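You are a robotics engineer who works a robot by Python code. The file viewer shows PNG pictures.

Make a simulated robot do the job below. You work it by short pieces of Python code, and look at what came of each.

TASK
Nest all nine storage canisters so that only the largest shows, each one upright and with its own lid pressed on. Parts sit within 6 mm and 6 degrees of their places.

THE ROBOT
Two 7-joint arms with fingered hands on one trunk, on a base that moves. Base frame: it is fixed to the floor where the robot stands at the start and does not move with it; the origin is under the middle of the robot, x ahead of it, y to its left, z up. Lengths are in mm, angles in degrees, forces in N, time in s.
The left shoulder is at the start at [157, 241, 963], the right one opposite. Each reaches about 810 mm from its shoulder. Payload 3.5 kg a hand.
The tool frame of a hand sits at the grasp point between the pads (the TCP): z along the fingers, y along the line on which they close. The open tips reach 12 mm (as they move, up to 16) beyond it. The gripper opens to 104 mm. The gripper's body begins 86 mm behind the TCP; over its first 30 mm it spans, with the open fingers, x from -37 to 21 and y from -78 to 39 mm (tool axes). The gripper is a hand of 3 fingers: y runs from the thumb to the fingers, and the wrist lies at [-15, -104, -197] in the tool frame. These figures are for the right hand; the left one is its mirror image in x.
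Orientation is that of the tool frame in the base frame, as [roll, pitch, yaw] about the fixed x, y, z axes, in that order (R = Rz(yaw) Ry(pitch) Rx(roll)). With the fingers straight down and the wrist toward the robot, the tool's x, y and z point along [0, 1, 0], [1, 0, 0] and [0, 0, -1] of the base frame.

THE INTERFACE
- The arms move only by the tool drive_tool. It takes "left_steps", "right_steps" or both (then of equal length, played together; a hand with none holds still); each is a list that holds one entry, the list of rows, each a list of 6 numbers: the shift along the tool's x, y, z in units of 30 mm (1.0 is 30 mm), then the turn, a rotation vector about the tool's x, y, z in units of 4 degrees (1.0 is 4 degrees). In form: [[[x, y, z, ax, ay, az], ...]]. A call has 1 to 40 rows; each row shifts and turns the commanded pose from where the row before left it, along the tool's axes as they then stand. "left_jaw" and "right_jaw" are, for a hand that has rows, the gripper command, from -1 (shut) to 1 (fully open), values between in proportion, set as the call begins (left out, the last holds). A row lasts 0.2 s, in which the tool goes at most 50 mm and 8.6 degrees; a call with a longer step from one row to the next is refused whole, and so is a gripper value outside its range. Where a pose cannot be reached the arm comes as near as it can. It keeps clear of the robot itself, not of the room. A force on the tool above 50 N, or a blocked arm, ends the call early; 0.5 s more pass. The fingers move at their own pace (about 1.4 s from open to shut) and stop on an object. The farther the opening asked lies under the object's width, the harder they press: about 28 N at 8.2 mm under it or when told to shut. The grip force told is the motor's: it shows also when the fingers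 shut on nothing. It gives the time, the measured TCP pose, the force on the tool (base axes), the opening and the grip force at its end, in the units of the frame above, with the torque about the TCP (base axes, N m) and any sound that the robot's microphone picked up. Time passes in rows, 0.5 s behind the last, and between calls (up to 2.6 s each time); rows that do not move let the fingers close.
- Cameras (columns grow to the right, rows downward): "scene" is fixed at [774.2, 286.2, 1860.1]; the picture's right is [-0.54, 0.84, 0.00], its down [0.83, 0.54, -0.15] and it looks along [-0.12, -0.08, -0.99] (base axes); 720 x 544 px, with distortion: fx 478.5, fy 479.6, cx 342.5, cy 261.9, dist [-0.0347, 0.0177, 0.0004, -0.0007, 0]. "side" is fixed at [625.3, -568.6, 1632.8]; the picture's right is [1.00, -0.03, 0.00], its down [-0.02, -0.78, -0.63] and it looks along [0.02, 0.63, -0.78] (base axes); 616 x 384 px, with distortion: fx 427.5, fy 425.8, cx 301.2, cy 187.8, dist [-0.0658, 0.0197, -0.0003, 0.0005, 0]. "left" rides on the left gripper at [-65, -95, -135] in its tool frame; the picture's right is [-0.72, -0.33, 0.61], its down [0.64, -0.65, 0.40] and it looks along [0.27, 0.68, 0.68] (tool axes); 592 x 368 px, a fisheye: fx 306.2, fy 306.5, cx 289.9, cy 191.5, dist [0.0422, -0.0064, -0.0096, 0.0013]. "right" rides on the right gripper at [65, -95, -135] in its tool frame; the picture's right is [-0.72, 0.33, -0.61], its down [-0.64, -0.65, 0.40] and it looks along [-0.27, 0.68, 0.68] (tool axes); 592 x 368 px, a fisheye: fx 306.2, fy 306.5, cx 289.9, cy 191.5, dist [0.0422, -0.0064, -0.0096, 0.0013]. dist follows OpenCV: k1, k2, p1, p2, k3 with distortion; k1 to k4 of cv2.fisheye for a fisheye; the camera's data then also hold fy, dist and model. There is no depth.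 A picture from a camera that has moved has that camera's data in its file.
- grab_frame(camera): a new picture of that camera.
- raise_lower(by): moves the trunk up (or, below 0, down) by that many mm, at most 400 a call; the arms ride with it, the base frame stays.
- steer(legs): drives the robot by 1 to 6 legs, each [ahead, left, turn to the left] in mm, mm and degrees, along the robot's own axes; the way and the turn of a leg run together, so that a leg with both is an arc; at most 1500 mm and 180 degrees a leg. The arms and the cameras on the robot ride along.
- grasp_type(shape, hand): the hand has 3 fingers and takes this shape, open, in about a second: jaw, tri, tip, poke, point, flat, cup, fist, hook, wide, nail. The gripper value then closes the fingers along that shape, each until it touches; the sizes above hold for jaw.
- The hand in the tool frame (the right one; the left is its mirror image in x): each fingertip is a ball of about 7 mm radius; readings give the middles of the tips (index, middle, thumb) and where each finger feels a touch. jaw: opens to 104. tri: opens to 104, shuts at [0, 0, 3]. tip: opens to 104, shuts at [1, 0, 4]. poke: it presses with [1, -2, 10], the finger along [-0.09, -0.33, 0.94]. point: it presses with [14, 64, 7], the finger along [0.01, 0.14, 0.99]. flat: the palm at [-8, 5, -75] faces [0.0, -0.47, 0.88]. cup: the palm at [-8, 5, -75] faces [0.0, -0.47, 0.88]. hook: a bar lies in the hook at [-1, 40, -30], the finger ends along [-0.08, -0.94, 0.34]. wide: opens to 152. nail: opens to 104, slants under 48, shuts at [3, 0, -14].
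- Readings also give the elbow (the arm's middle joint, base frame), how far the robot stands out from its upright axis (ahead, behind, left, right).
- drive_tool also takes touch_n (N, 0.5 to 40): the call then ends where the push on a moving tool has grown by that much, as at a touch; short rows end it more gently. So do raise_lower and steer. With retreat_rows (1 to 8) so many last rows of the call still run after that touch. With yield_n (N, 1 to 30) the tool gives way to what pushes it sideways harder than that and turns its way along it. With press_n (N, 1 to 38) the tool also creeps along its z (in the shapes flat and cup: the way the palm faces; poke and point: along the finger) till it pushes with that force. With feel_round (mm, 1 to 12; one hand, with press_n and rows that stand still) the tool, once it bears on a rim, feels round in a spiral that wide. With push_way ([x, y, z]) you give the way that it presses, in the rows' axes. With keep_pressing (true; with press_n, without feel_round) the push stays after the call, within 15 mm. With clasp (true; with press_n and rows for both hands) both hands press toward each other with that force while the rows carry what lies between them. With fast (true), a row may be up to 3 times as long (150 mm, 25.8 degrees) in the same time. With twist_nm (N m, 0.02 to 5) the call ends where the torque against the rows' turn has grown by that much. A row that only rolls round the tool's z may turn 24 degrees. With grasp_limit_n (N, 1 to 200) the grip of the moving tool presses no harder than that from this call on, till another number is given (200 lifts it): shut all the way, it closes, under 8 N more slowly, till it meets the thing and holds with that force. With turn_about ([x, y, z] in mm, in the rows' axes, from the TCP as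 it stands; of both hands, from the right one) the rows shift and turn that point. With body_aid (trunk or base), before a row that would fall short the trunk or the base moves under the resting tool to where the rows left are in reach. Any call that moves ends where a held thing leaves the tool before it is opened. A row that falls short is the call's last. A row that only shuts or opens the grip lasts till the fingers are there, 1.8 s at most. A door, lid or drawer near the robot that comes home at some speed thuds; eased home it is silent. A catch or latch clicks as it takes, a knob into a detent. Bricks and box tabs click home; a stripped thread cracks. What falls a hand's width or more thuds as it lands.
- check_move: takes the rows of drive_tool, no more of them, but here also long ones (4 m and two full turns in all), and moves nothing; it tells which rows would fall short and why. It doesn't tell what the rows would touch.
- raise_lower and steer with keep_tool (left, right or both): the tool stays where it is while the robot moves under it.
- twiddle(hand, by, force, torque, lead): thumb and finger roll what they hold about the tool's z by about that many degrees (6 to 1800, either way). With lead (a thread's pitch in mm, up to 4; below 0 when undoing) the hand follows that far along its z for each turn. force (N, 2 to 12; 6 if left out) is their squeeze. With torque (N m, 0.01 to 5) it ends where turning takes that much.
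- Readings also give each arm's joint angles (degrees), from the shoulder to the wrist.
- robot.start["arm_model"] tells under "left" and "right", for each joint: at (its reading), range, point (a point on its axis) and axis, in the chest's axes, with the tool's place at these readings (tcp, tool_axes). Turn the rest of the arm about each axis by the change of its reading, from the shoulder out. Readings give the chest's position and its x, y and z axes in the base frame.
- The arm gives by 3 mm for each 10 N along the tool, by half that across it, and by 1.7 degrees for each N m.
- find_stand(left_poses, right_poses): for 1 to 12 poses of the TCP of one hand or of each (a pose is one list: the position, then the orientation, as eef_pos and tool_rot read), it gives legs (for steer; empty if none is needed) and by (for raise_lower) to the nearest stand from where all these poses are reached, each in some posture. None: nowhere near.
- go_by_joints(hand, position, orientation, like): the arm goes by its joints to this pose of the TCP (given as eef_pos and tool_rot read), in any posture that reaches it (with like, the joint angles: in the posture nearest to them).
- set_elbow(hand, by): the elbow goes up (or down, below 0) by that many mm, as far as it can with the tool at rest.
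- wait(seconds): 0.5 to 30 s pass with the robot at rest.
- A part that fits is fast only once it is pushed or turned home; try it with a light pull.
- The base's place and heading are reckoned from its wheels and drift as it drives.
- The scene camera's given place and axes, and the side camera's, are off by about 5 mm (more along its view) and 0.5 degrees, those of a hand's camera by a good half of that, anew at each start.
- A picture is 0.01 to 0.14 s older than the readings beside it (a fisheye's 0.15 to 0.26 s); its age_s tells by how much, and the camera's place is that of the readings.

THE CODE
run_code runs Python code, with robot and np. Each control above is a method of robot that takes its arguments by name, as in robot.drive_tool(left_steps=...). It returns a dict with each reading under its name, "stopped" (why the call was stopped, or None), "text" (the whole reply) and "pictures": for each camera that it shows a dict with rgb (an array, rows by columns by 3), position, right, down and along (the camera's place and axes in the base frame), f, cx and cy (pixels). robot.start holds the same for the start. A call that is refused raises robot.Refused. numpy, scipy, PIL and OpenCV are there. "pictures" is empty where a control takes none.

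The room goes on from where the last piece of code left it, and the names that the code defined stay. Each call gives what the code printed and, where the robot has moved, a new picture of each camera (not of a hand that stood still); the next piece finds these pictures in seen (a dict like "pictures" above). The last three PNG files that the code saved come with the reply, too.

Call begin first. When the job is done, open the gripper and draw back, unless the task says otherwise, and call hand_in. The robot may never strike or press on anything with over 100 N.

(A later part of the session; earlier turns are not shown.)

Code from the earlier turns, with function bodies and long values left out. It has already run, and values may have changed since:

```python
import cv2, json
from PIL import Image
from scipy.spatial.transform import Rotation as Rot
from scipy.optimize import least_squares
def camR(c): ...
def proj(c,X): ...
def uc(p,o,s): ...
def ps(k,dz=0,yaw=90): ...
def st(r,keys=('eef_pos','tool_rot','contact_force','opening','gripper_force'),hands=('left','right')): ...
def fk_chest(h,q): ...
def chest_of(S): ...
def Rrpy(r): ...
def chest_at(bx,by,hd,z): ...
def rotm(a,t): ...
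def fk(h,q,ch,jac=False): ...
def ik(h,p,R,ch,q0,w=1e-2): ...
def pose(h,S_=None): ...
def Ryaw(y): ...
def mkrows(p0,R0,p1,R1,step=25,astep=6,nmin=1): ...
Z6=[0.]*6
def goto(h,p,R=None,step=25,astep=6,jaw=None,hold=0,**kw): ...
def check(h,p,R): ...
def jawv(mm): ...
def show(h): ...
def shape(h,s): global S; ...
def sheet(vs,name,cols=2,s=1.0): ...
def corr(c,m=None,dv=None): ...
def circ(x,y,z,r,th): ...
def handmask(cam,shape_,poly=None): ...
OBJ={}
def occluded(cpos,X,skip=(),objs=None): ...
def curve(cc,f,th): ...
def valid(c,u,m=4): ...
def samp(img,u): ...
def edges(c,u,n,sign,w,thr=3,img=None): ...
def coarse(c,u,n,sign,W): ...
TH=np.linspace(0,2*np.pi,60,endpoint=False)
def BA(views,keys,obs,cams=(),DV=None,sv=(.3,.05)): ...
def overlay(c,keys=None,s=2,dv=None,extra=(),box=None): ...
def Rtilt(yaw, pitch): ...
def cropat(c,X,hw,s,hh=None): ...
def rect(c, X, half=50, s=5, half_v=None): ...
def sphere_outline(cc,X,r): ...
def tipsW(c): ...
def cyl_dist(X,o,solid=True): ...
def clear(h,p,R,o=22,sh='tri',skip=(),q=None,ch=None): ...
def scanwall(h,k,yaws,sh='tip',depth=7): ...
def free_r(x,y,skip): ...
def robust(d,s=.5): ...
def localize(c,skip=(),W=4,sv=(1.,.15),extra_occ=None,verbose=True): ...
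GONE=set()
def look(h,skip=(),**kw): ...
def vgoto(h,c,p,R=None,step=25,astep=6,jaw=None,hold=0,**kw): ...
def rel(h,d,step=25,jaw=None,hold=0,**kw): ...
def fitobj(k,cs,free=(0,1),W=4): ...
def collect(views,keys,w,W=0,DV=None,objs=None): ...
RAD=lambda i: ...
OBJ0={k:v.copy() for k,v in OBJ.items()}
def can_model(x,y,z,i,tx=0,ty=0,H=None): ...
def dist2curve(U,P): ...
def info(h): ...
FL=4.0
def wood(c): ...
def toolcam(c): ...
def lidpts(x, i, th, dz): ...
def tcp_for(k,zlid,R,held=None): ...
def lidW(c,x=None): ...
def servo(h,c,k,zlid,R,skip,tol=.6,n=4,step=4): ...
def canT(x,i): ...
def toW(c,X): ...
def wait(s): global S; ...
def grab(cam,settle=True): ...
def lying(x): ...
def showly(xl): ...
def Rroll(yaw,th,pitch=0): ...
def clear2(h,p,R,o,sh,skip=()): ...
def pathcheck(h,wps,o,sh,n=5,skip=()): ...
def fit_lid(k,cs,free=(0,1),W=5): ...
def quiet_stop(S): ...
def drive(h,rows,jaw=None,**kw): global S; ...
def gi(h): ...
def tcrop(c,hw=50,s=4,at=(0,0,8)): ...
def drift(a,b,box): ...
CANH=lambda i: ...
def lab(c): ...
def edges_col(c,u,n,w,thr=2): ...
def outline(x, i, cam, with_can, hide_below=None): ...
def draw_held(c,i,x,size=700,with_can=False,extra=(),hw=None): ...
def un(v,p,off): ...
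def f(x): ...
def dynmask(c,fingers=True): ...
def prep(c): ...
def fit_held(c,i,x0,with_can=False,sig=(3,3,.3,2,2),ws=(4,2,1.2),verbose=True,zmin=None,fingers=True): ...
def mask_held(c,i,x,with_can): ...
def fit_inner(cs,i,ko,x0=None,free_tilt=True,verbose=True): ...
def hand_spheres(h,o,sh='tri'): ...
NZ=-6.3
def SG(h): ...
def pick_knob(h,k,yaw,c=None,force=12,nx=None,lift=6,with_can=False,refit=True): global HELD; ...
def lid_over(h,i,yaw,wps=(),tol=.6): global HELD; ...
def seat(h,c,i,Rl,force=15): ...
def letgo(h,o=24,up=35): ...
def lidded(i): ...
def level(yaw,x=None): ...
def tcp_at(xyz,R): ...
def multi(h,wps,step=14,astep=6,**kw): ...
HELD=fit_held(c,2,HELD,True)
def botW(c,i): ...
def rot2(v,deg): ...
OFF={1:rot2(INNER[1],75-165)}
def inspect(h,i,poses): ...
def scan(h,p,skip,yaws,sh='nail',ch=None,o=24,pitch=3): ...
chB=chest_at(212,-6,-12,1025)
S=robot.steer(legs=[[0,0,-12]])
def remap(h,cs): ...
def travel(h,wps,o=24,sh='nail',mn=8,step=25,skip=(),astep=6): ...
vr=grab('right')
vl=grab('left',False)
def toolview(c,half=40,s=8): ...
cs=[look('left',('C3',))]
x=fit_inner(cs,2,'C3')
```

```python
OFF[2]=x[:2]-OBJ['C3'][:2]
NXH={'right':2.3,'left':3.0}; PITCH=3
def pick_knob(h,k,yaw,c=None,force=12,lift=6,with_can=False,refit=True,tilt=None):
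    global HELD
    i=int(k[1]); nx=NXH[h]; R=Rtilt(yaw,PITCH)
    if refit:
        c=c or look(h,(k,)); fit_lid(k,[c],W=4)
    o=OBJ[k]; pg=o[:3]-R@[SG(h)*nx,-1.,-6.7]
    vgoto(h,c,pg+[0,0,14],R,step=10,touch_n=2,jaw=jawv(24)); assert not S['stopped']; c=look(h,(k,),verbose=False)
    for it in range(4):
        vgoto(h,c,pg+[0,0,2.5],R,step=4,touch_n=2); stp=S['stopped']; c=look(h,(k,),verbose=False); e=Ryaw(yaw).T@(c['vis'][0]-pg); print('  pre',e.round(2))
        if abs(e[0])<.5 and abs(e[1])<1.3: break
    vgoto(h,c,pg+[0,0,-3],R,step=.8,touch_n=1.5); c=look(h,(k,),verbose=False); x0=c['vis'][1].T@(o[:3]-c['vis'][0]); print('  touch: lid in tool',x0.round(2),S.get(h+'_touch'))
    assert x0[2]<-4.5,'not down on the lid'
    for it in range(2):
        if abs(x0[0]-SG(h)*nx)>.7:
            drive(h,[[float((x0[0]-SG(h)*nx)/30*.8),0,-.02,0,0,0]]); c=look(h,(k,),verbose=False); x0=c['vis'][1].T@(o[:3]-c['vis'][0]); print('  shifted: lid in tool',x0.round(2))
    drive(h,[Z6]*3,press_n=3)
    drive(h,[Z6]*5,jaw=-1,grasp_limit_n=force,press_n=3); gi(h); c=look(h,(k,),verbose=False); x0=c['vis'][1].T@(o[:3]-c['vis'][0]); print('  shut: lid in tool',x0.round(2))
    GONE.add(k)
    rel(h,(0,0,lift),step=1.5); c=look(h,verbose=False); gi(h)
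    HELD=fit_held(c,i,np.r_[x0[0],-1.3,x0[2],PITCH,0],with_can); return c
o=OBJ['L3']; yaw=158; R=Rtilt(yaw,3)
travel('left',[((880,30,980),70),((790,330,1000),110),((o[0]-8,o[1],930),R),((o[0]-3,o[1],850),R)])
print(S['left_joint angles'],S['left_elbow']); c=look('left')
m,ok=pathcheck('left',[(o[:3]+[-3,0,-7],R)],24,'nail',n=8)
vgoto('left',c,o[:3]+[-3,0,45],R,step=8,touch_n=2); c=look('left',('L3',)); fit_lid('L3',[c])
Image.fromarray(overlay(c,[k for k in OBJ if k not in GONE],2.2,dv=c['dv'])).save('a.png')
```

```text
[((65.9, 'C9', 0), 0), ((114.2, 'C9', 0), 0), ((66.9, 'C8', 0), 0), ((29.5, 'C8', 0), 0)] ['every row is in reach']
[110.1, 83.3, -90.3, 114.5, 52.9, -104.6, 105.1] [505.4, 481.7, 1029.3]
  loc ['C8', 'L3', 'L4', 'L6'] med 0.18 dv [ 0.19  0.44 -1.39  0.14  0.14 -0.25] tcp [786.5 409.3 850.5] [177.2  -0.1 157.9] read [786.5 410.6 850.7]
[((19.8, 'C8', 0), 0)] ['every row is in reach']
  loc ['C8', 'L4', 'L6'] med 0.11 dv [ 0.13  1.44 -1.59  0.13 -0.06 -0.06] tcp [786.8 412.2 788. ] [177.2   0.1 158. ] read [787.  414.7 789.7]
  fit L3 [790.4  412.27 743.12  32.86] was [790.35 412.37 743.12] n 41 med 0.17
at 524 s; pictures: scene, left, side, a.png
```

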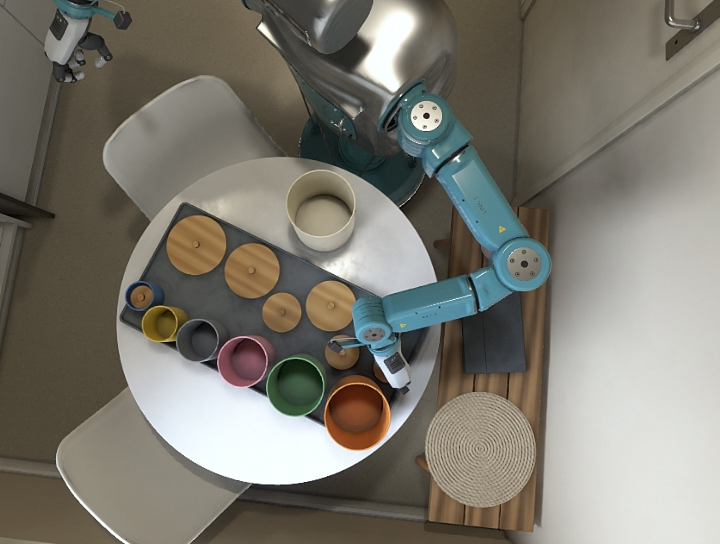

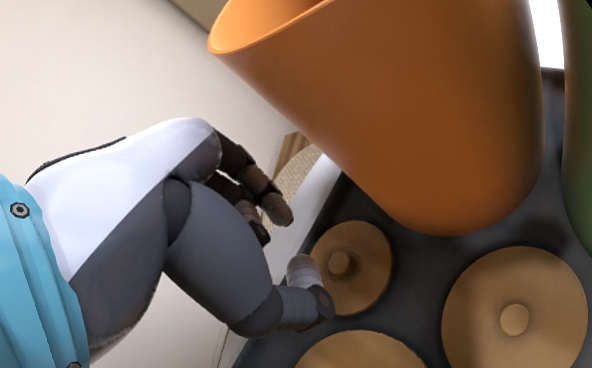

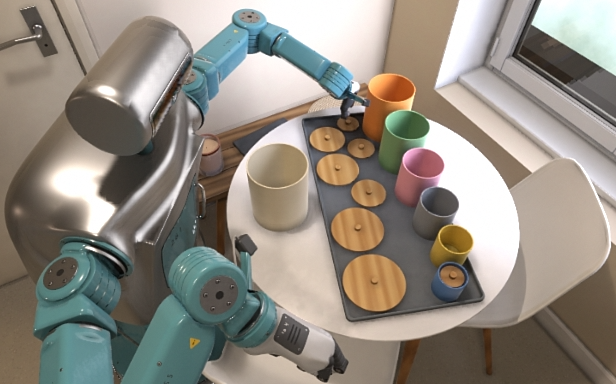

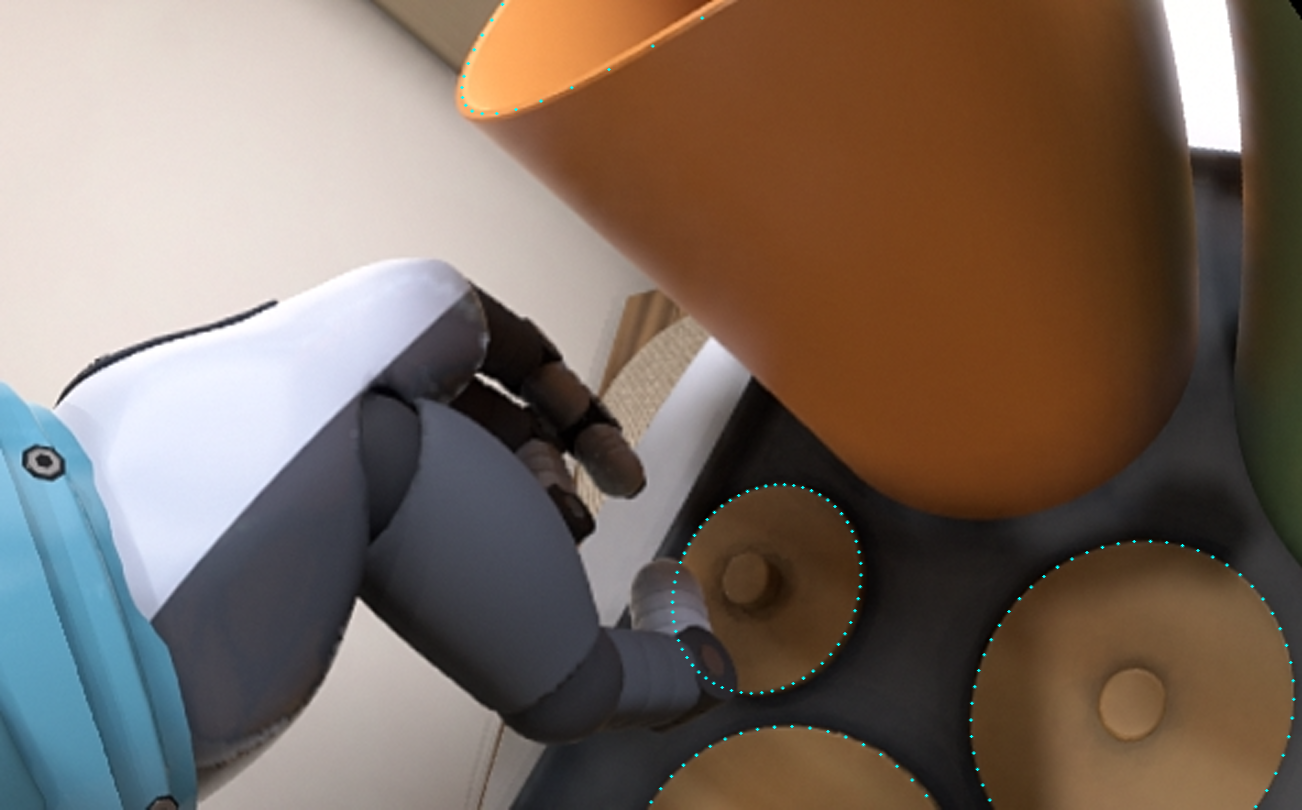

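```python
c=pick_knob('left','L3',158,c,refit=False)
Image.fromarray(draw_held(c,3,HELD,700)).save('a.png')
```

```text
pre [-0.13  1.35 -2.04]
  pre [-0.27  0.2  -1.44]
   !! stopped in row 4 (left hand): the force on the tool changed by as much as was asked []
  touch: lid in tool [-2.47 -0.72 -4.66] None
   t 533.4 z 738.1 open 10.4 grip 12.2 tips [[-4.2, 12.2, -12.9], [8.3, -3.5, -56.1], [-3.1, -13.6, -15.7]] touch [[-2.9, 7.3, -9.4], None, [-2.4, -9.6, -9.8]] F [-0.3, 0.24, 3.18]
  shut: lid in tool [-2.67 -0.48 -5.46]
   t 535.5 z 742.2 open 10.0 grip 11.9 tips [[-4.2, 12.2, -12.9], [9.5, -2.9, -58.2], [-3.9, -14.1, -16.1]] touch [[-3.3, 6.5, -9.8], None, [-1.6, -9.1, -10.7]] F [-0.05, 0.05, -0.02]
  held [-3.49  0.01 -5.47  3.32 -0.59] bottom  n 53 of 53 med 0.08
at 536 s; pictures: scene, left, side, a.png
```

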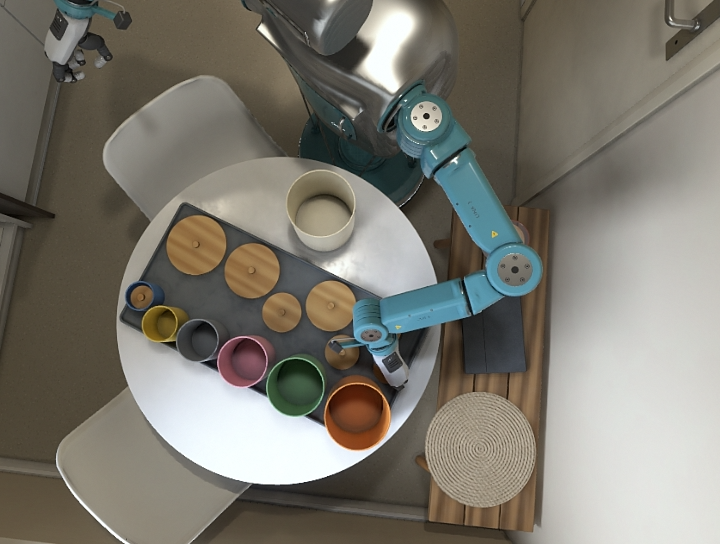

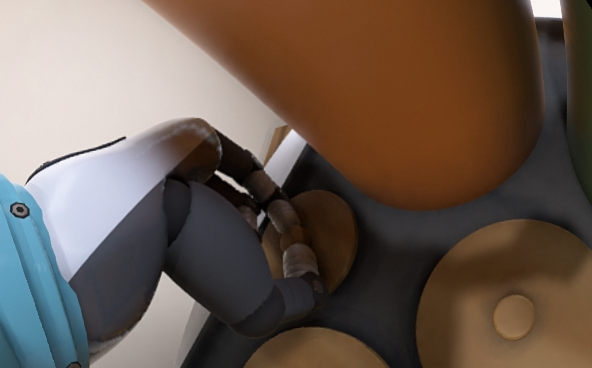

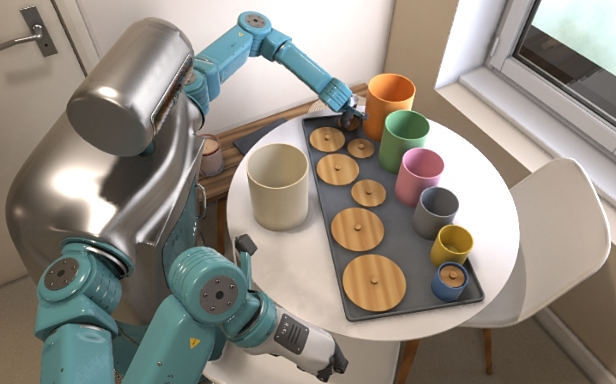

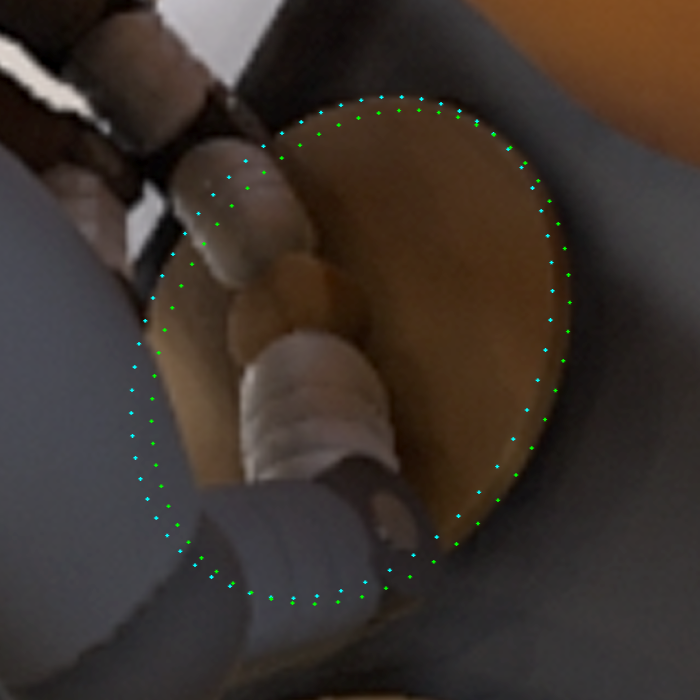

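```python
def lid_over(h,i,yaw,wps=(),tol=.6,step=25):
    global HELD
    k='C%d'%i; o=OBJ[k]; Rl=level(yaw)
    W=[(tcp_at(p,level(y)),level(y)) for p,y in wps]+[(tcp_for(k,o[2]+FL+24,Rl),Rl)]
    m,ok=pathcheck(h,W,12,'nail',n=4,skip=(k,)); assert ok and m>5
    multi(h,W[:-1],step=step,astep=7); assert not S['stopped']
    goto(h,*W[-1],step=15); assert not S['stopped']
    c=look(h,(k,),verbose=False); gi(h); HELD=fit_held(c,i,HELD); mask_held(c,i,HELD,False); fitobj(k,[c],W=0); a=draw_held(c,i,HELD,700,False,[circ(*o[:3],o[4],TH)])
    Rl=level(yaw)
    c=servo(h,c,k,o[2]+FL+7,Rl,(k,),tol=tol,step=6); gi(h)
    sheet([a,draw_held(c,i,HELD,700,False,[circ(*o[:3],o[4],TH)])],'a.png'); return c,Rl
c,Rl=lid_over('left',3,72,[((775,405,820),158),((780,250,835),115),((860,-20,830),80),((915,-125,832),72)])
```

```text
[((22.0, 'C8', 0), 0), ((20.7, 'C8', 0), 0), ((24.1, 'C6', 0), 0), ((30.6, 'C4', 0), 0), ((39.4, 'C4', 0), 0)] ['every row is in reach']
   t 543.2 z 823.3 open 9.9 grip 11.8 tips [[-4.2, 12.2, -12.9], [9.4, -2.1, -58.2], [-3.5, -14.1, -14.3]] touch [[-3.6, 6.9, -10.9], None, [-2.9, -8.6, -12.3]] F [0.38, 0.21, -0.46]
  held [-4.16 -0.2  -5.46  2.87 -1.22] bottom  n 53 of 55 med 0.08
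  fit C3 [ 962.1  -141.55  801.12   30.09   32.73] was [ 960.91 -140.78  801.12] n 17 med 0.23
  err [-0.01  1.5   0.9 ] rot [177.23  -1.49  72.04] F [-0.07, 0.12, -0.38]
  err [ 0.31 -1.66  0.15] rot [177.43  -1.05  72.15] F [-0.12, 0.21, -0.34]
  err [-0.29  1.61  0.17] rot [176.8   -1.23  72.2 ] F [0.31, 0.04, -0.16]
  err [-0.45 -0.69 -0.5 ] rot [177.07  -1.33  71.77] F [0.42, -0.52, -0.27]
   t 548.4 z 806.9 open 9.9 grip 11.8 tips [[-4.2, 12.2, -12.9], [9.4, -2.1, -58.2], [-3.0, -14.2, -15.1]] touch [[-3.9, 7.1, -10.8], None, [-3.0, -9.2, -11.1]] F [0.42, -0.52, -0.27]
at 548 s; pictures: scene, left, side, a.png
```

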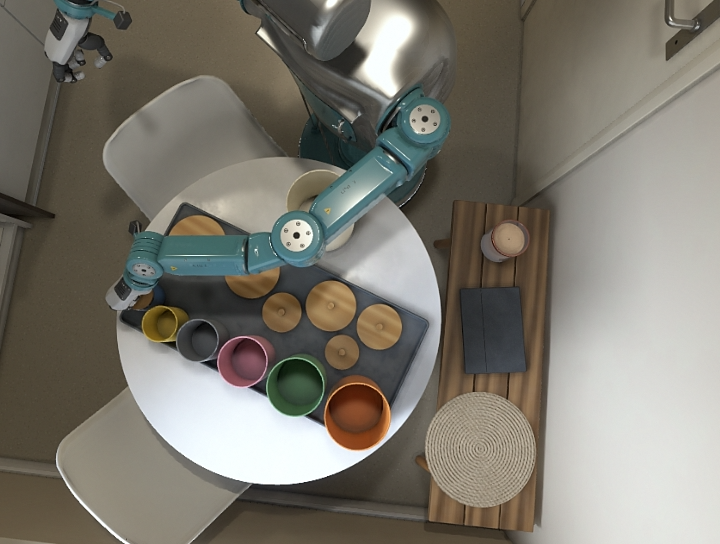

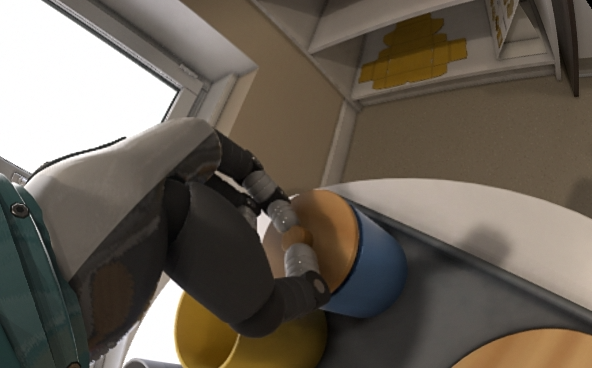

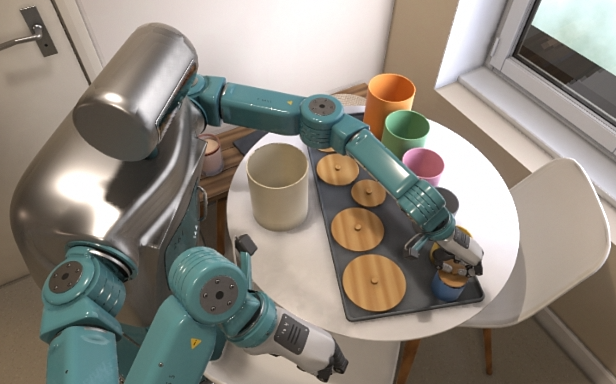

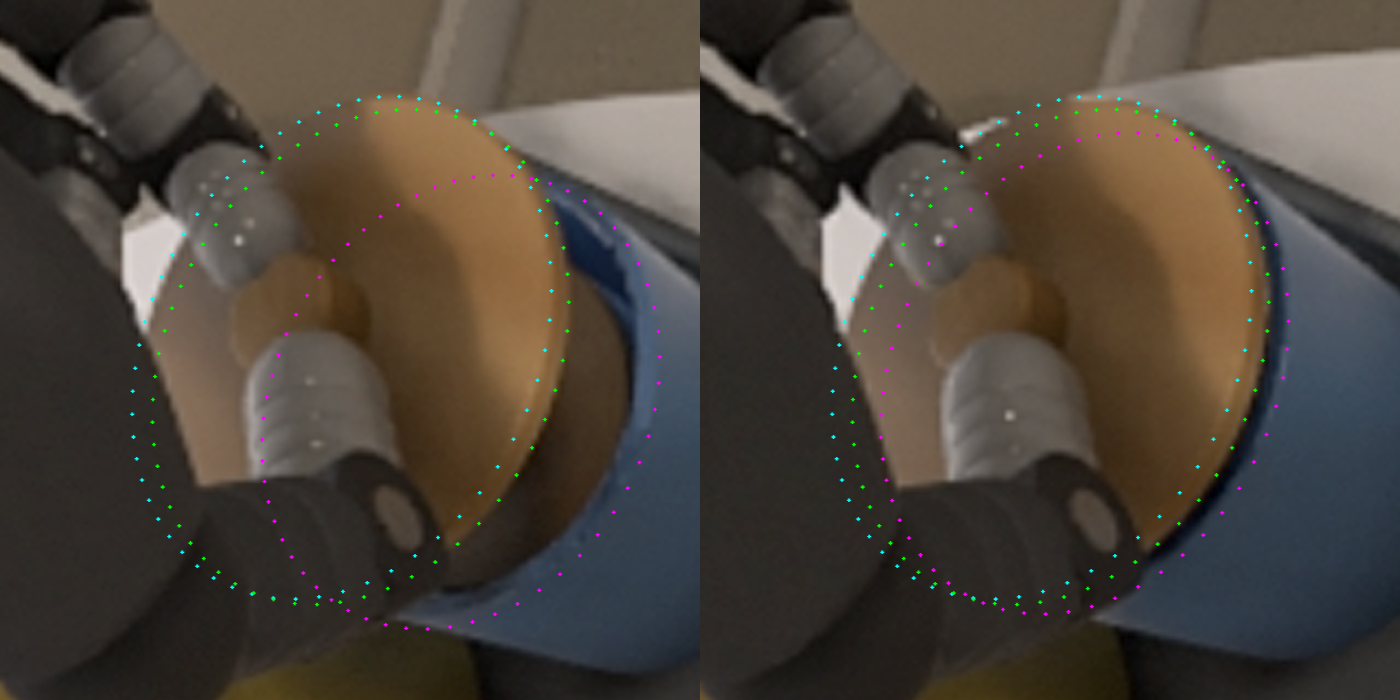

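```python
def fit_can(c,k,sz=.7,ws=(4,2,1.2),verbose=True):
    i=int(k[1]); o=OBJ[k]; x=o[:3].copy(); x0=x.copy(); cc=c['cc']; H=CANH(i); r=RAD(i)
    P=lambda y,th,dz:np.stack([y[0]+r*np.cos(th),y[1]+r*np.sin(th),y[2]-dz],1)
    objs={kk:OBJ[kk] for kk in OBJ if kk not in GONE}
    for w in ws:
        d=cc['position']-x; a=np.arctan2(d[1],d[0]); b=np.arccos(min(1,r/np.hypot(*d[:2]))); zz=np.arange(3,H-3,1.5); tb=a+np.linspace(-b,b,40)*.95
        th=np.r_[tb,np.full(len(zz),a+b),np.full(len(zz),a-b)]; dz=np.r_[np.full(40,H),zz,zz]; kind=np.r_[np.zeros(40),np.ones(2*len(zz))]
        X=P(x,th,dz); u=proj(cc,X); t=proj(cc,P(x,th+1e-3*(kind==0),dz+.1*kind))-u; t/=np.linalg.norm(t,axis=1)[:,None]; n=np.stack([t[:,1],-t[:,0]],1)
        ok=valid(c,u)&~occluded(cc['position'],X,(k,),objs); e,g=edges_col(c,u[ok],n[ok],w); th,dz,e,n=th[ok][g],dz[ok][g],e[g],n[ok][g]
        objs[k]=np.r_[x,o[3:]]; ob=collect([c],[k],min(w,2),DV=[c['dv']],objs=objs)
        def f(y): return np.concatenate([robust(((proj(cc,P(y,th,dz))-e)*n).sum(1))]+[robust(((proj(cc,circ(*y,o[ri],t_))-e_)*n_).sum(1)) for _,_,ri,t_,e_,n_ in ob]+[(y-x0)/[3,3,sz/3]])
        s=least_squares(f,x); x=s.x
    if verbose: print('  can',k,'moved',(x-x0).round(2),'n',len(e),sum(len(q[3]) for q in ob),'med',np.median(np.abs(s.fun)).round(2))
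    return x
def look_rel(h,k,i,with_can=False,refit_held=True,verbose=True):
    # locate by landmarks, then shift the pose so that canister k sits at its map place
    global HELD
    c=look(h,(k,),verbose=False)
    if refit_held: HELD=fit_held(c,i,HELD,with_can,ws=(2,1.2),verbose=verbose,zmin=None)
    mask_held(c,i,HELD,with_can); x=fit_can(c,k,verbose=verbose); d=OBJ[k][:3]-x
    c['vis']=(c['vis'][0]+d,c['vis'][1]); c['cc']=dict(c['cc'],position=c['cc']['position']+d); return c
c=look_rel('left','C3',3); o=OBJ['C3']; print(lidW(c)-o[:3])
Image.fromarray(draw_held(c,3,HELD,900,False,[circ(*o[:3],o[4],TH),circ(o[0],o[1],o[2]-CANH(3),RAD(3),TH)],hw=125)).save('a.png')
```

```text
held [-4.01 -0.34 -5.44  3.59 -0.82] bottom  n 55 of 56 med 0.17
  can C3 moved [ 1.09 -1.44 -0.01] n 85 0 med 0.07
[-1.52858483  0.97097559 10.48968117]
at 549 s; pictures: scene, side, a.png
```

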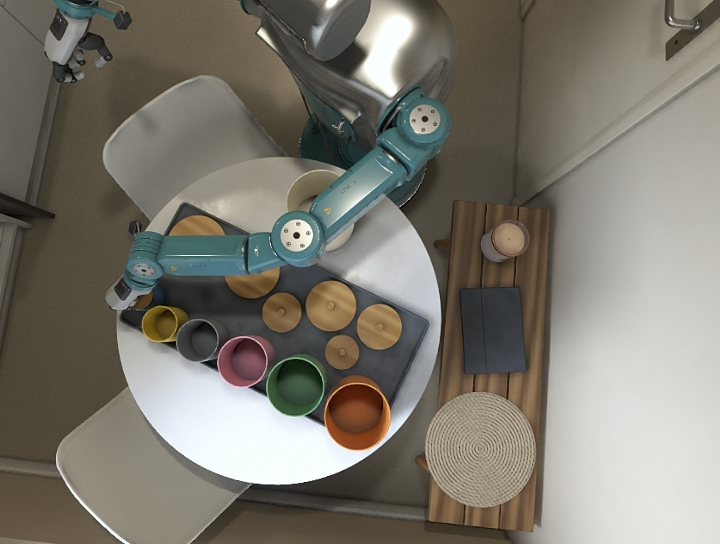

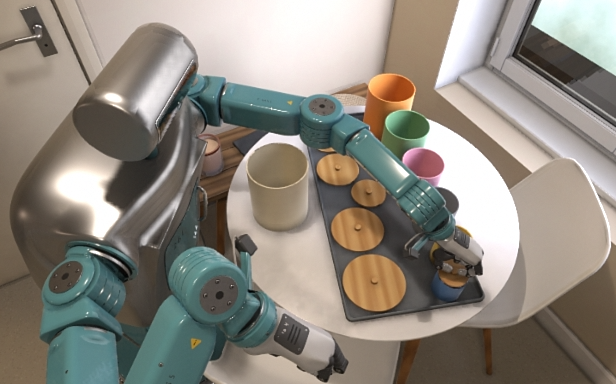

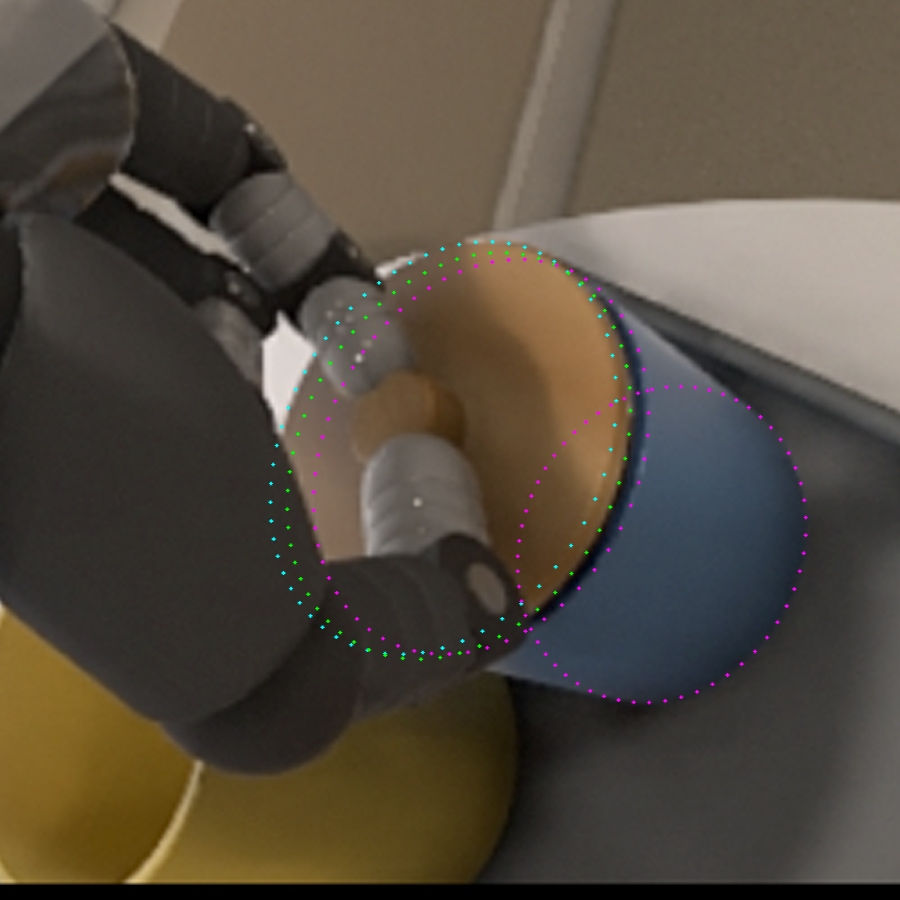

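```python
def servo_rel(h,c,i,k,zlid,R,tol=.8,n=4,step=6,with_can=False,off=(0,0)):
    tg=np.r_[OBJ[k][:2]+off,zlid]
    for it in range(n):
        e=lidW(c)-tg; d=np.zeros(3)
        if np.linalg.norm(e)<4: d[:2]=e[:2]*.25
        vgoto(h,c,tcp_at(tg+d,R),R,step=step,touch_n=3); stp=S['stopped']
        c=look_rel(h,k,i,with_can,refit_held=False,verbose=False); e=lidW(c)-tg
        print('  err',e.round(2),'rot',Rot.from_matrix(c['vis'][1]).as_euler('xyz',degrees=True).round(1))
        if stp or (np.hypot(*e[:2])<tol and abs(e[2])<1.8): break
    return c
def seat(h,c,i,Rl,force=15):
    k='C%d'%i; o=OBJ[k]
    vgoto(h,c,tcp_for(k,o[2]+FL-1.5,Rl),Rl,step=.8,touch_n=2); c=look_rel(h,k,i,refit_held=False); e=lidW(c)-o[:3]; print('  touch: lid-rim',e.round(2)); gi(h); a=c; snap=False
    if e[2]<FL+2.6:
        drive(h,[Z6]*10,press_n=force); snap='snap' in S['text']; gi(h); c=look_rel(h,k,i,refit_held=False); print('  pressed: lid-rim',(lidW(c)-o[:3]).round(2),'snap',snap)
    sheet([draw_held(v,i,HELD,700,False,[circ(*o[:3],o[4],TH)]) for v in (a,c)],'a.png'); return c,snap
c=servo_rel('left',c,3,'C3',o[2]+FL+6.5,Rl)
c,snap=seat('left',c,3,Rl)
```

```text
err [-0.42 -0.24  0.67] rot [177.3  -1.1  72.1]
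   !! stopped in row 11 (left hand): the force on the tool changed by as much as was asked []
  can C3 moved [ 0.   -2.    0.03] n 79 0 med 0.12
  touch: lid-rim [-0.02  0.63  4.12]
   t 553.7 z 799.8 open 9.9 grip 12.3 tips [[-4.2, 12.2, -12.9], [9.4, -2.1, -58.2], [-3.0, -14.2, -15.1]] touch [[-3.0, 7.1, -10.4], None, [-3.2, -9.3, -11.2]] F [0.06, -0.1, 0.44]
   !!  ['heard: snap']
   t 555.9 z 798.6 open 10.7 grip 12.1 tips [[-3.1, 13.1, -14.0], [9.4, -2.1, -58.2], [-3.2, -14.5, -16.3]] touch [[-3.4, 7.9, -9.4], None, [-2.1, -10.0, -10.6]] F [-2.1, 0.48, 12.79]
  can C3 moved [ 1.07 -2.39  0.03] n 74 0 med 0.14
  pressed: lid-rim [-0.33 -0.16  2.79] snap True
at 556 s; pictures: scene, left, side, a.png
```

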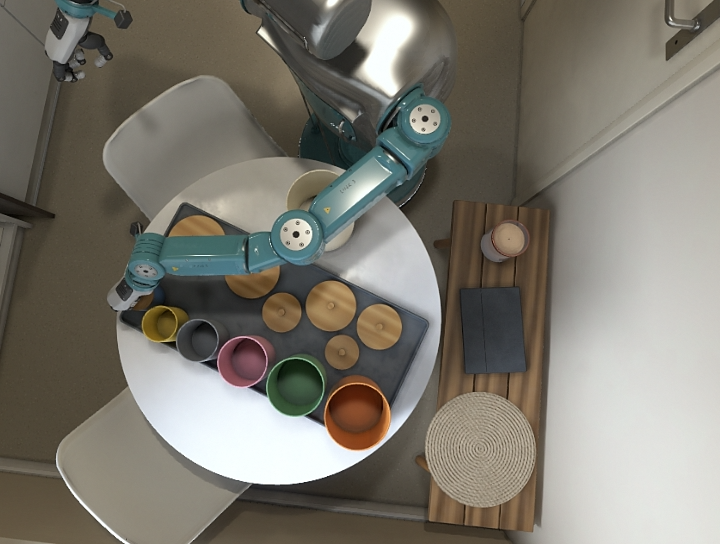

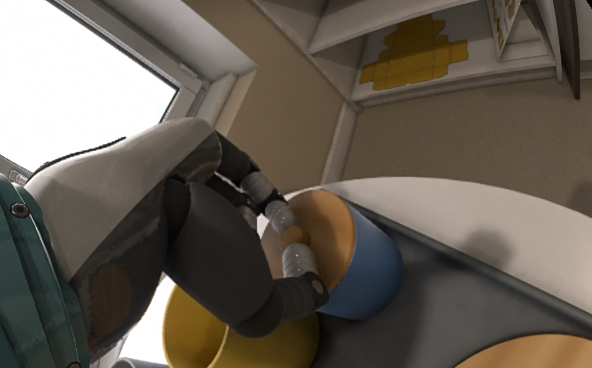

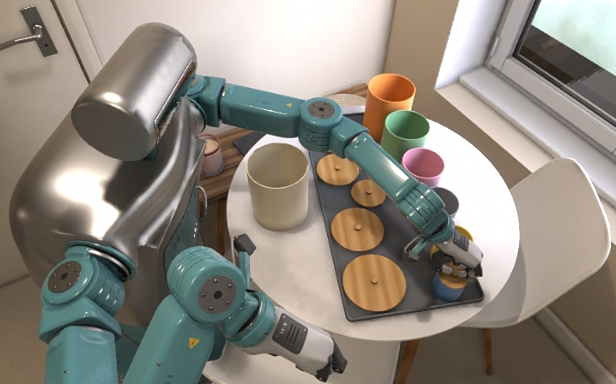

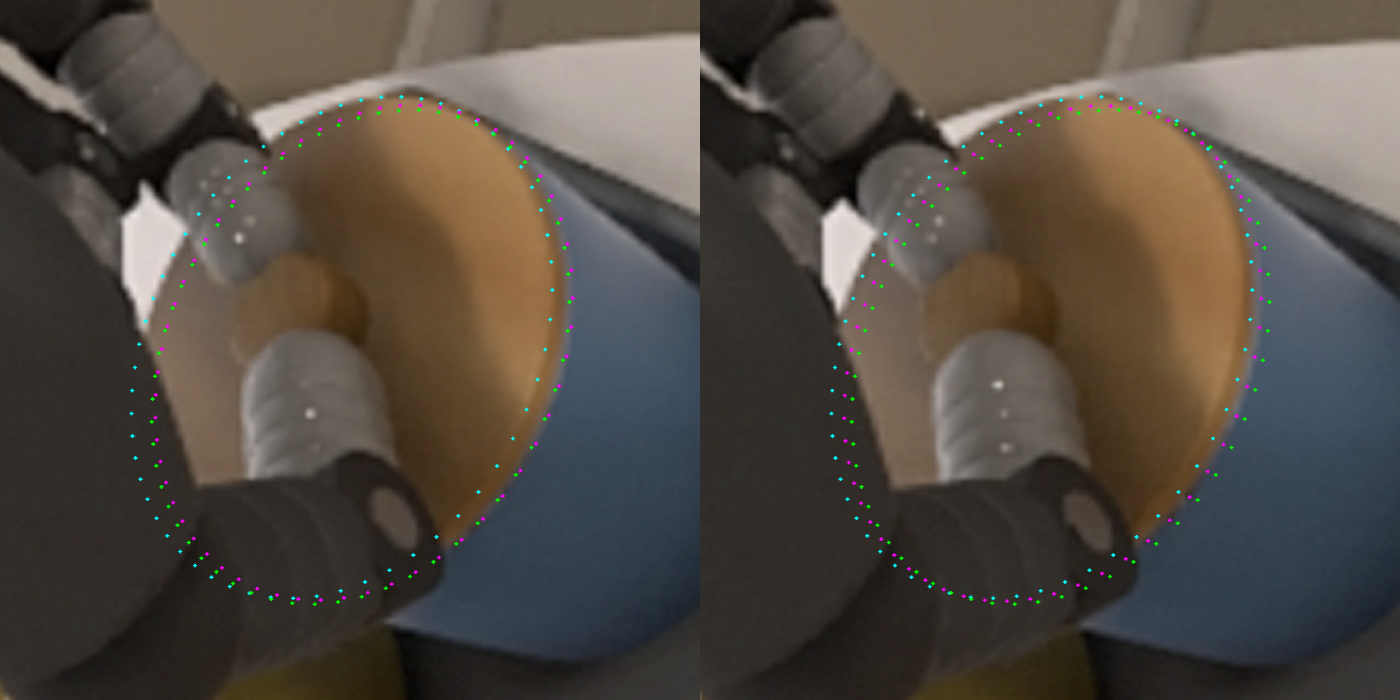

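```python
def tool_pose_of(c,X):
    p,R=c['vis']; n=R.T@[0,0,-1.]; return np.r_[R.T@(np.array(X)-p),np.degrees(-np.arcsin(n[1])),np.degrees(np.arcsin(n[0]))]
def look_lid(h,k,with_can=False,verbose=False):
    c=look(h,(k,),verbose=False); xp=tool_pose_of(c,OBJ[k][:3]); x=fit_held(c,int(k[1]),xp,with_can,sig=(3,3,.1,.02,.02),ws=(3,1.5),verbose=verbose)
    d=c['vis'][1]@(xp-x)[:3]; c['shift']=d; c['vis']=(c['vis'][0]+d,c['vis'][1]); c['cc']=dict(c['cc'],position=c['cc']['position']+d); return c
def pick_knob(h,k,yaw,force=12,lift=6,with_can=False):
    global HELD
    i=int(k[1]); nx=NXH[h]; R=Rtilt(yaw,PITCH); lk=lambda:look_lid(h,k,with_can)
    c=lk(); print('  shift',c['shift'].round(2))
    o=OBJ[k]; pg=o[:3]-R@[SG(h)*nx,-.8,-6.2]
    if c['vis'][0][2]>pg[2]+20 or np.linalg.norm((c['vis'][0]-pg)[:2])>3:
        vgoto(h,c,pg+[0,0,14],R,step=10,touch_n=2,jaw=jawv(24)); assert not S['stopped']; c=lk()
    for it in range(4):
        vgoto(h,c,pg+[0,0,3.5],R,step=4,touch_n=2); stp=S['stopped']; c=lk(); e=Ryaw(yaw).T@(c['vis'][0]-pg); print('  pre',e.round(2),'shift',c['shift'].round(2))
        if abs(e[0])<.6 and abs(e[1])<1.3: break
    vgoto(h,c,pg+[0,0,-3],R,step=.8,touch_n=1.5); c=lk(); x0=tool_pose_of(c,o[:3]); print('  touch: lid in tool',x0.round(2),S.get(h+'_touch'))
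    assert x0[2]<-3.8,'not down on the lid'
    for it in range(2):
        if abs(x0[0]-SG(h)*nx)>.8:
            drive(h,[[float((x0[0]-SG(h)*nx)/30*.7),0,-.02,0,0,0]]); c=lk(); x0=tool_pose_of(c,o[:3]); print('  shifted: lid in tool',x0.round(2))
    drive(h,[Z6]*3,press_n=3)
    drive(h,[Z6]*5,jaw=-1,grasp_limit_n=force,press_n=3); gi(h); c=lk(); x0=tool_pose_of(c,o[:3]); print('  shut: lid in tool',x0.round(2))
    GONE.add(k)
    rel(h,(0,0,lift),step=1.5); c=look(h,verbose=False); gi(h)
    HELD=fit_held(c,i,x0,with_can); return c
def letgo(h,o=24,up=16):
    F=S.get(h+'_mean force') or S[h+'_contact_force']
    if F[2]>3: rel(h,(0,0,F[2]*.42),step=2); print('  unloaded to',S[h+'_contact_force'])
    drive(h,[Z6]*3,jaw=jawv(o)); rel(h,(0,0,4),step=2); rel(h,(0,0,up-4),step=10)
letgo('left'); OBJ['C3'][:2]+=[.8,-1.5]; lidded(3)
c=pick_knob('left','L3',72,with_can=True,force=14)
fr=[c]; wait(3); gi('left'); fr.append(grab('left',False)); HELD=fit_held(fr[-1],3,HELD,True)
sheet([draw_held(v,3,HELD,600,True) for v in fr],'a.png',2)
```

```text
unloaded to [-0.4, -1.1, 5.9]
  shift [-0.32 -0.73 -0.01]
  pre [ 0.88 -0.2  -2.18] shift [-0.89  1.   -0.06]
  pre [ 0.23  0.88 -2.45] shift [0.33 0.36 0.01]
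   !! stopped in row 4 (left hand): the force on the tool changed by as much as was asked []
  touch: lid in tool [-2.52 -0.63 -4.82  2.97  0.31] None
   t 568.9 z 798.6 open 12.6 grip 13.9 tips [[-2.5, 13.9, -14.0], [8.6, -3.8, -51.4], [-2.8, -13.1, -16.2]] touch [[-2.2, 9.8, -11.6], None, [-2.4, -7.0, -10.1]] F [-0.26, 0.35, 2.75]
  shut: lid in tool [-3.08  1.82 -5.69  2.97  0.38]
   t 570.9 z 804.3 open 12.4 grip 14.3 tips [[-2.5, 13.9, -14.0], [8.5, -2.8, -58.3], [-3.2, -13.9, -15.0]] touch [[-2.4, 8.7, -10.2], None, [-1.9, -7.2, -10.8]] F [0.17, 0.03, -1.14]
  held [-2.4   1.85 -5.67  1.84  0.08] bottom [-2.3 -0.3 62.4] n 132 of 137 med 0.16
   t 573.9 z 803.9 open 12.4 grip 13.6 tips [[-2.5, 13.9, -14.0], [8.5, -2.8, -58.3], [-3.2, -13.9, -15.0]] touch [[-2.4, 9.4, -10.4], None, [-1.8, -6.2, -11.2]] F [-0.05, -0.08, -1.04]
  held [-2.38  1.84 -5.62  1.84  0.06] bottom [-2.3 -0.3 62.4] n 132 of 137 med 0.19
at 574 s; pictures: scene, left, side, a.png
```

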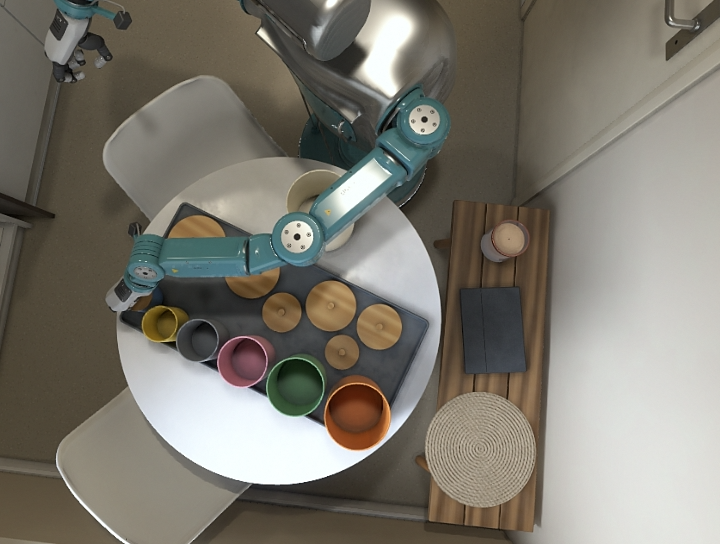

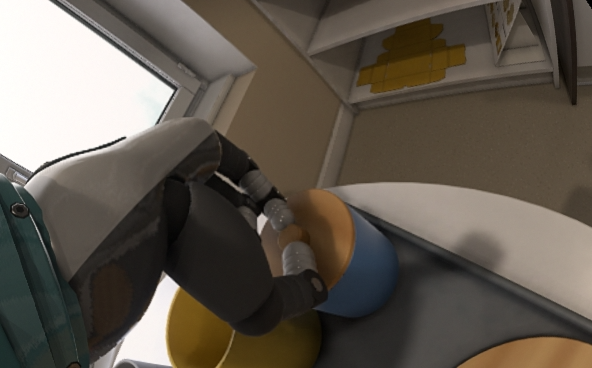

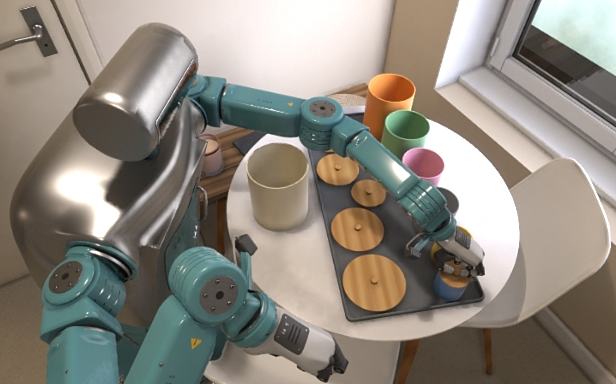

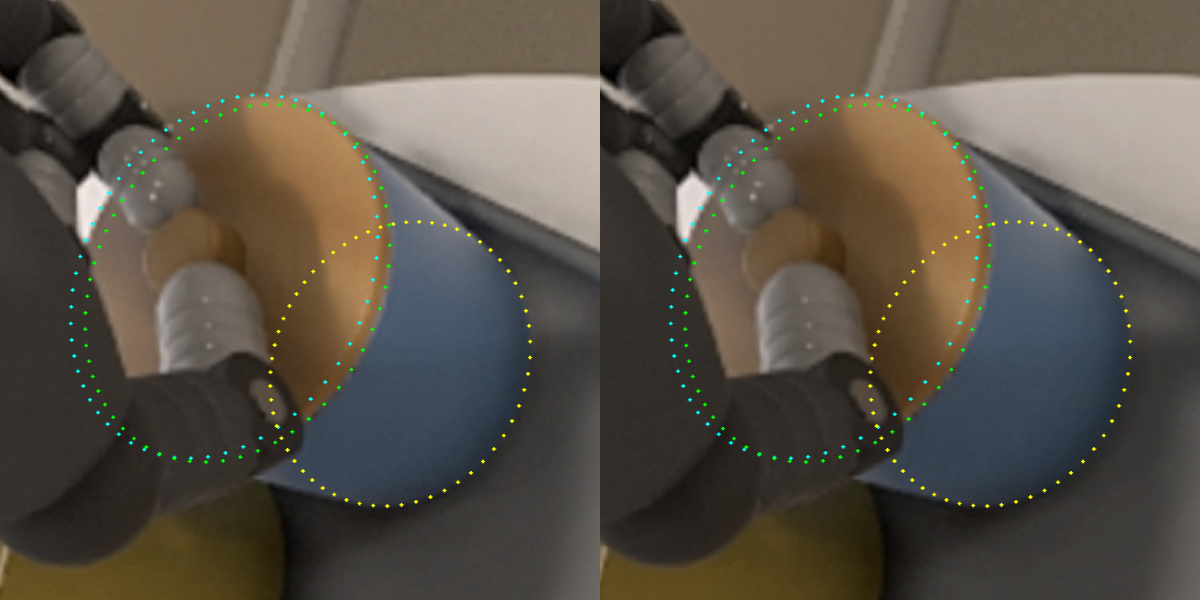

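```python
def cum(n):  # offsets of canisters 1..n from the middle of canister n
    out={n:np.zeros(2)}
    for j in range(n-1,0,-1): out[j]=out[j+1]+OFF[j]
    return out
def set_over(h,i,yaw0,yaw,wps,step=14):
    global HELD
    k='C%d'%(i+1); o=OBJ[k]; H=FL+CANH(i)
    W=[(tcp_at(p,level(y)),level(y)) for p,y in list(wps)+[((o[0],o[1],o[2]+10+H),yaw)]]
    m,ok=pathcheck(h,W,12,'nail',n=3); assert ok and m>8
    multi(h,W,step=step); gi(h); assert not S['stopped']
    for j in range(1,i): OFF[j]=rot2(OFF[j],yaw-yaw0)
    c=look_rel(h,k,i,True); print('  top',(lidW(c)-o[:3]).round(1),'bottom',(botW(c,i)-o[:3]).round(1))
    Image.fromarray(draw_held(c,i,HELD,800,True,[circ(*o[:3],o[4],TH)])).save('a.png'); return c
def set_in(h,c,i,yaw,zend=-13,step=5):
    k='C%d'%(i+1); o=OBJ[k]; H=FL+CANH(i); R=level(yaw); C=np.array(list(cum(i).values())); off=-(C.max(0)+C.min(0))/2*.7; off=off*min(1,1.3/max(1e-6,np.linalg.norm(off))); tg=o[:2]+off; print('  aim offset',off.round(1))
    if np.linalg.norm((botW(c,i)-o[:3])[:2])>2.2:
        vgoto(h,c,tcp_at(np.r_[o[:2],o[2]+H+5],R),R,step=3,touch_n=2); assert not S['stopped']; c=look_rel(h,k,i,True); print('  bottom',(botW(c,i)-o[:3]).round(1))
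    vgoto(h,c,tcp_at(np.r_[o[:2],o[2]+H-8],R),R,step=3,touch_n=1.5); assert not S['stopped']; c=look_rel(h,k,i,True,refit_held=False,verbose=False)
    vgoto(h,c,tcp_at(np.r_[tg,o[2]+6],R),R,step=step,touch_n=2); assert not S['stopped']; c=look_rel(h,k,i,True,refit_held=False,verbose=False); print('  top',(lidW(c)-o[:3]).round(1))
    vgoto(h,c,tcp_at(np.r_[tg,o[2]+zend],R),R,step=1.,touch_n=1.5); gi(h); c=look_rel(h,k,i,False,refit_held=False,verbose=False); print('  top',(lidW(c)-o[:3]).round(1)); return c
o=OBJ['C4']; p=OBJ['L3']; H=FL+CANH(3)
c=set_over('left',3,72,80,[((p[0]-6,p[1],o[2]+10+H),72)])
c=set_in('left',c,3,80)
Image.fromarray(draw_held(c,3,HELD,700,False,[circ(*o[:3],o[4],TH)])).save('b.png')
```

```text
[((45.5, 'C4', 0), 0), ((73.7, 'C9', 0), 0)] ['every row is in reach']
   t 577.3 z 890.5 open 12.4 grip 14.0 tips [[-2.5, 13.9, -14.0], [8.5, -2.8, -58.3], [-3.2, -13.9, -15.0]] touch [[-1.5, 9.1, -9.9], None, [-1.7, -7.1, -11.5]] F [0.1, 0.0, -1.9]
  held [-2.48  1.82 -5.47  1.93 -0.18] bottom [-2.7 -0.5 62.6] n 137 of 137 med 0.07
  can C4 moved [-0.51 -0.54  0.09] n 142 39 med 0.19
  top [-1.9 -0.2 77.9] bottom [-1.9 -0.4  9.8]
  aim offset [-1.  -0.8]
  top [-0.6 -0.9  6.1]
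   !! stopped in row 13 (left hand): the force on the tool changed by as much as was asked []
   t 586.2 z 809.8 open 11.6 grip 13.8 tips [[-2.3, 13.7, -14.3], [9.1, -2.4, -58.7], [-2.4, -13.1, -14.6]] touch [[-2.0, 8.0, -9.9], None, [-3.0, -7.7, -11.4]] F [0.1, -0.5, 0.3]
  top [-0.3  0.2 -5.2]
at 587 s; pictures: scene, left, side, a.png, b.png
```

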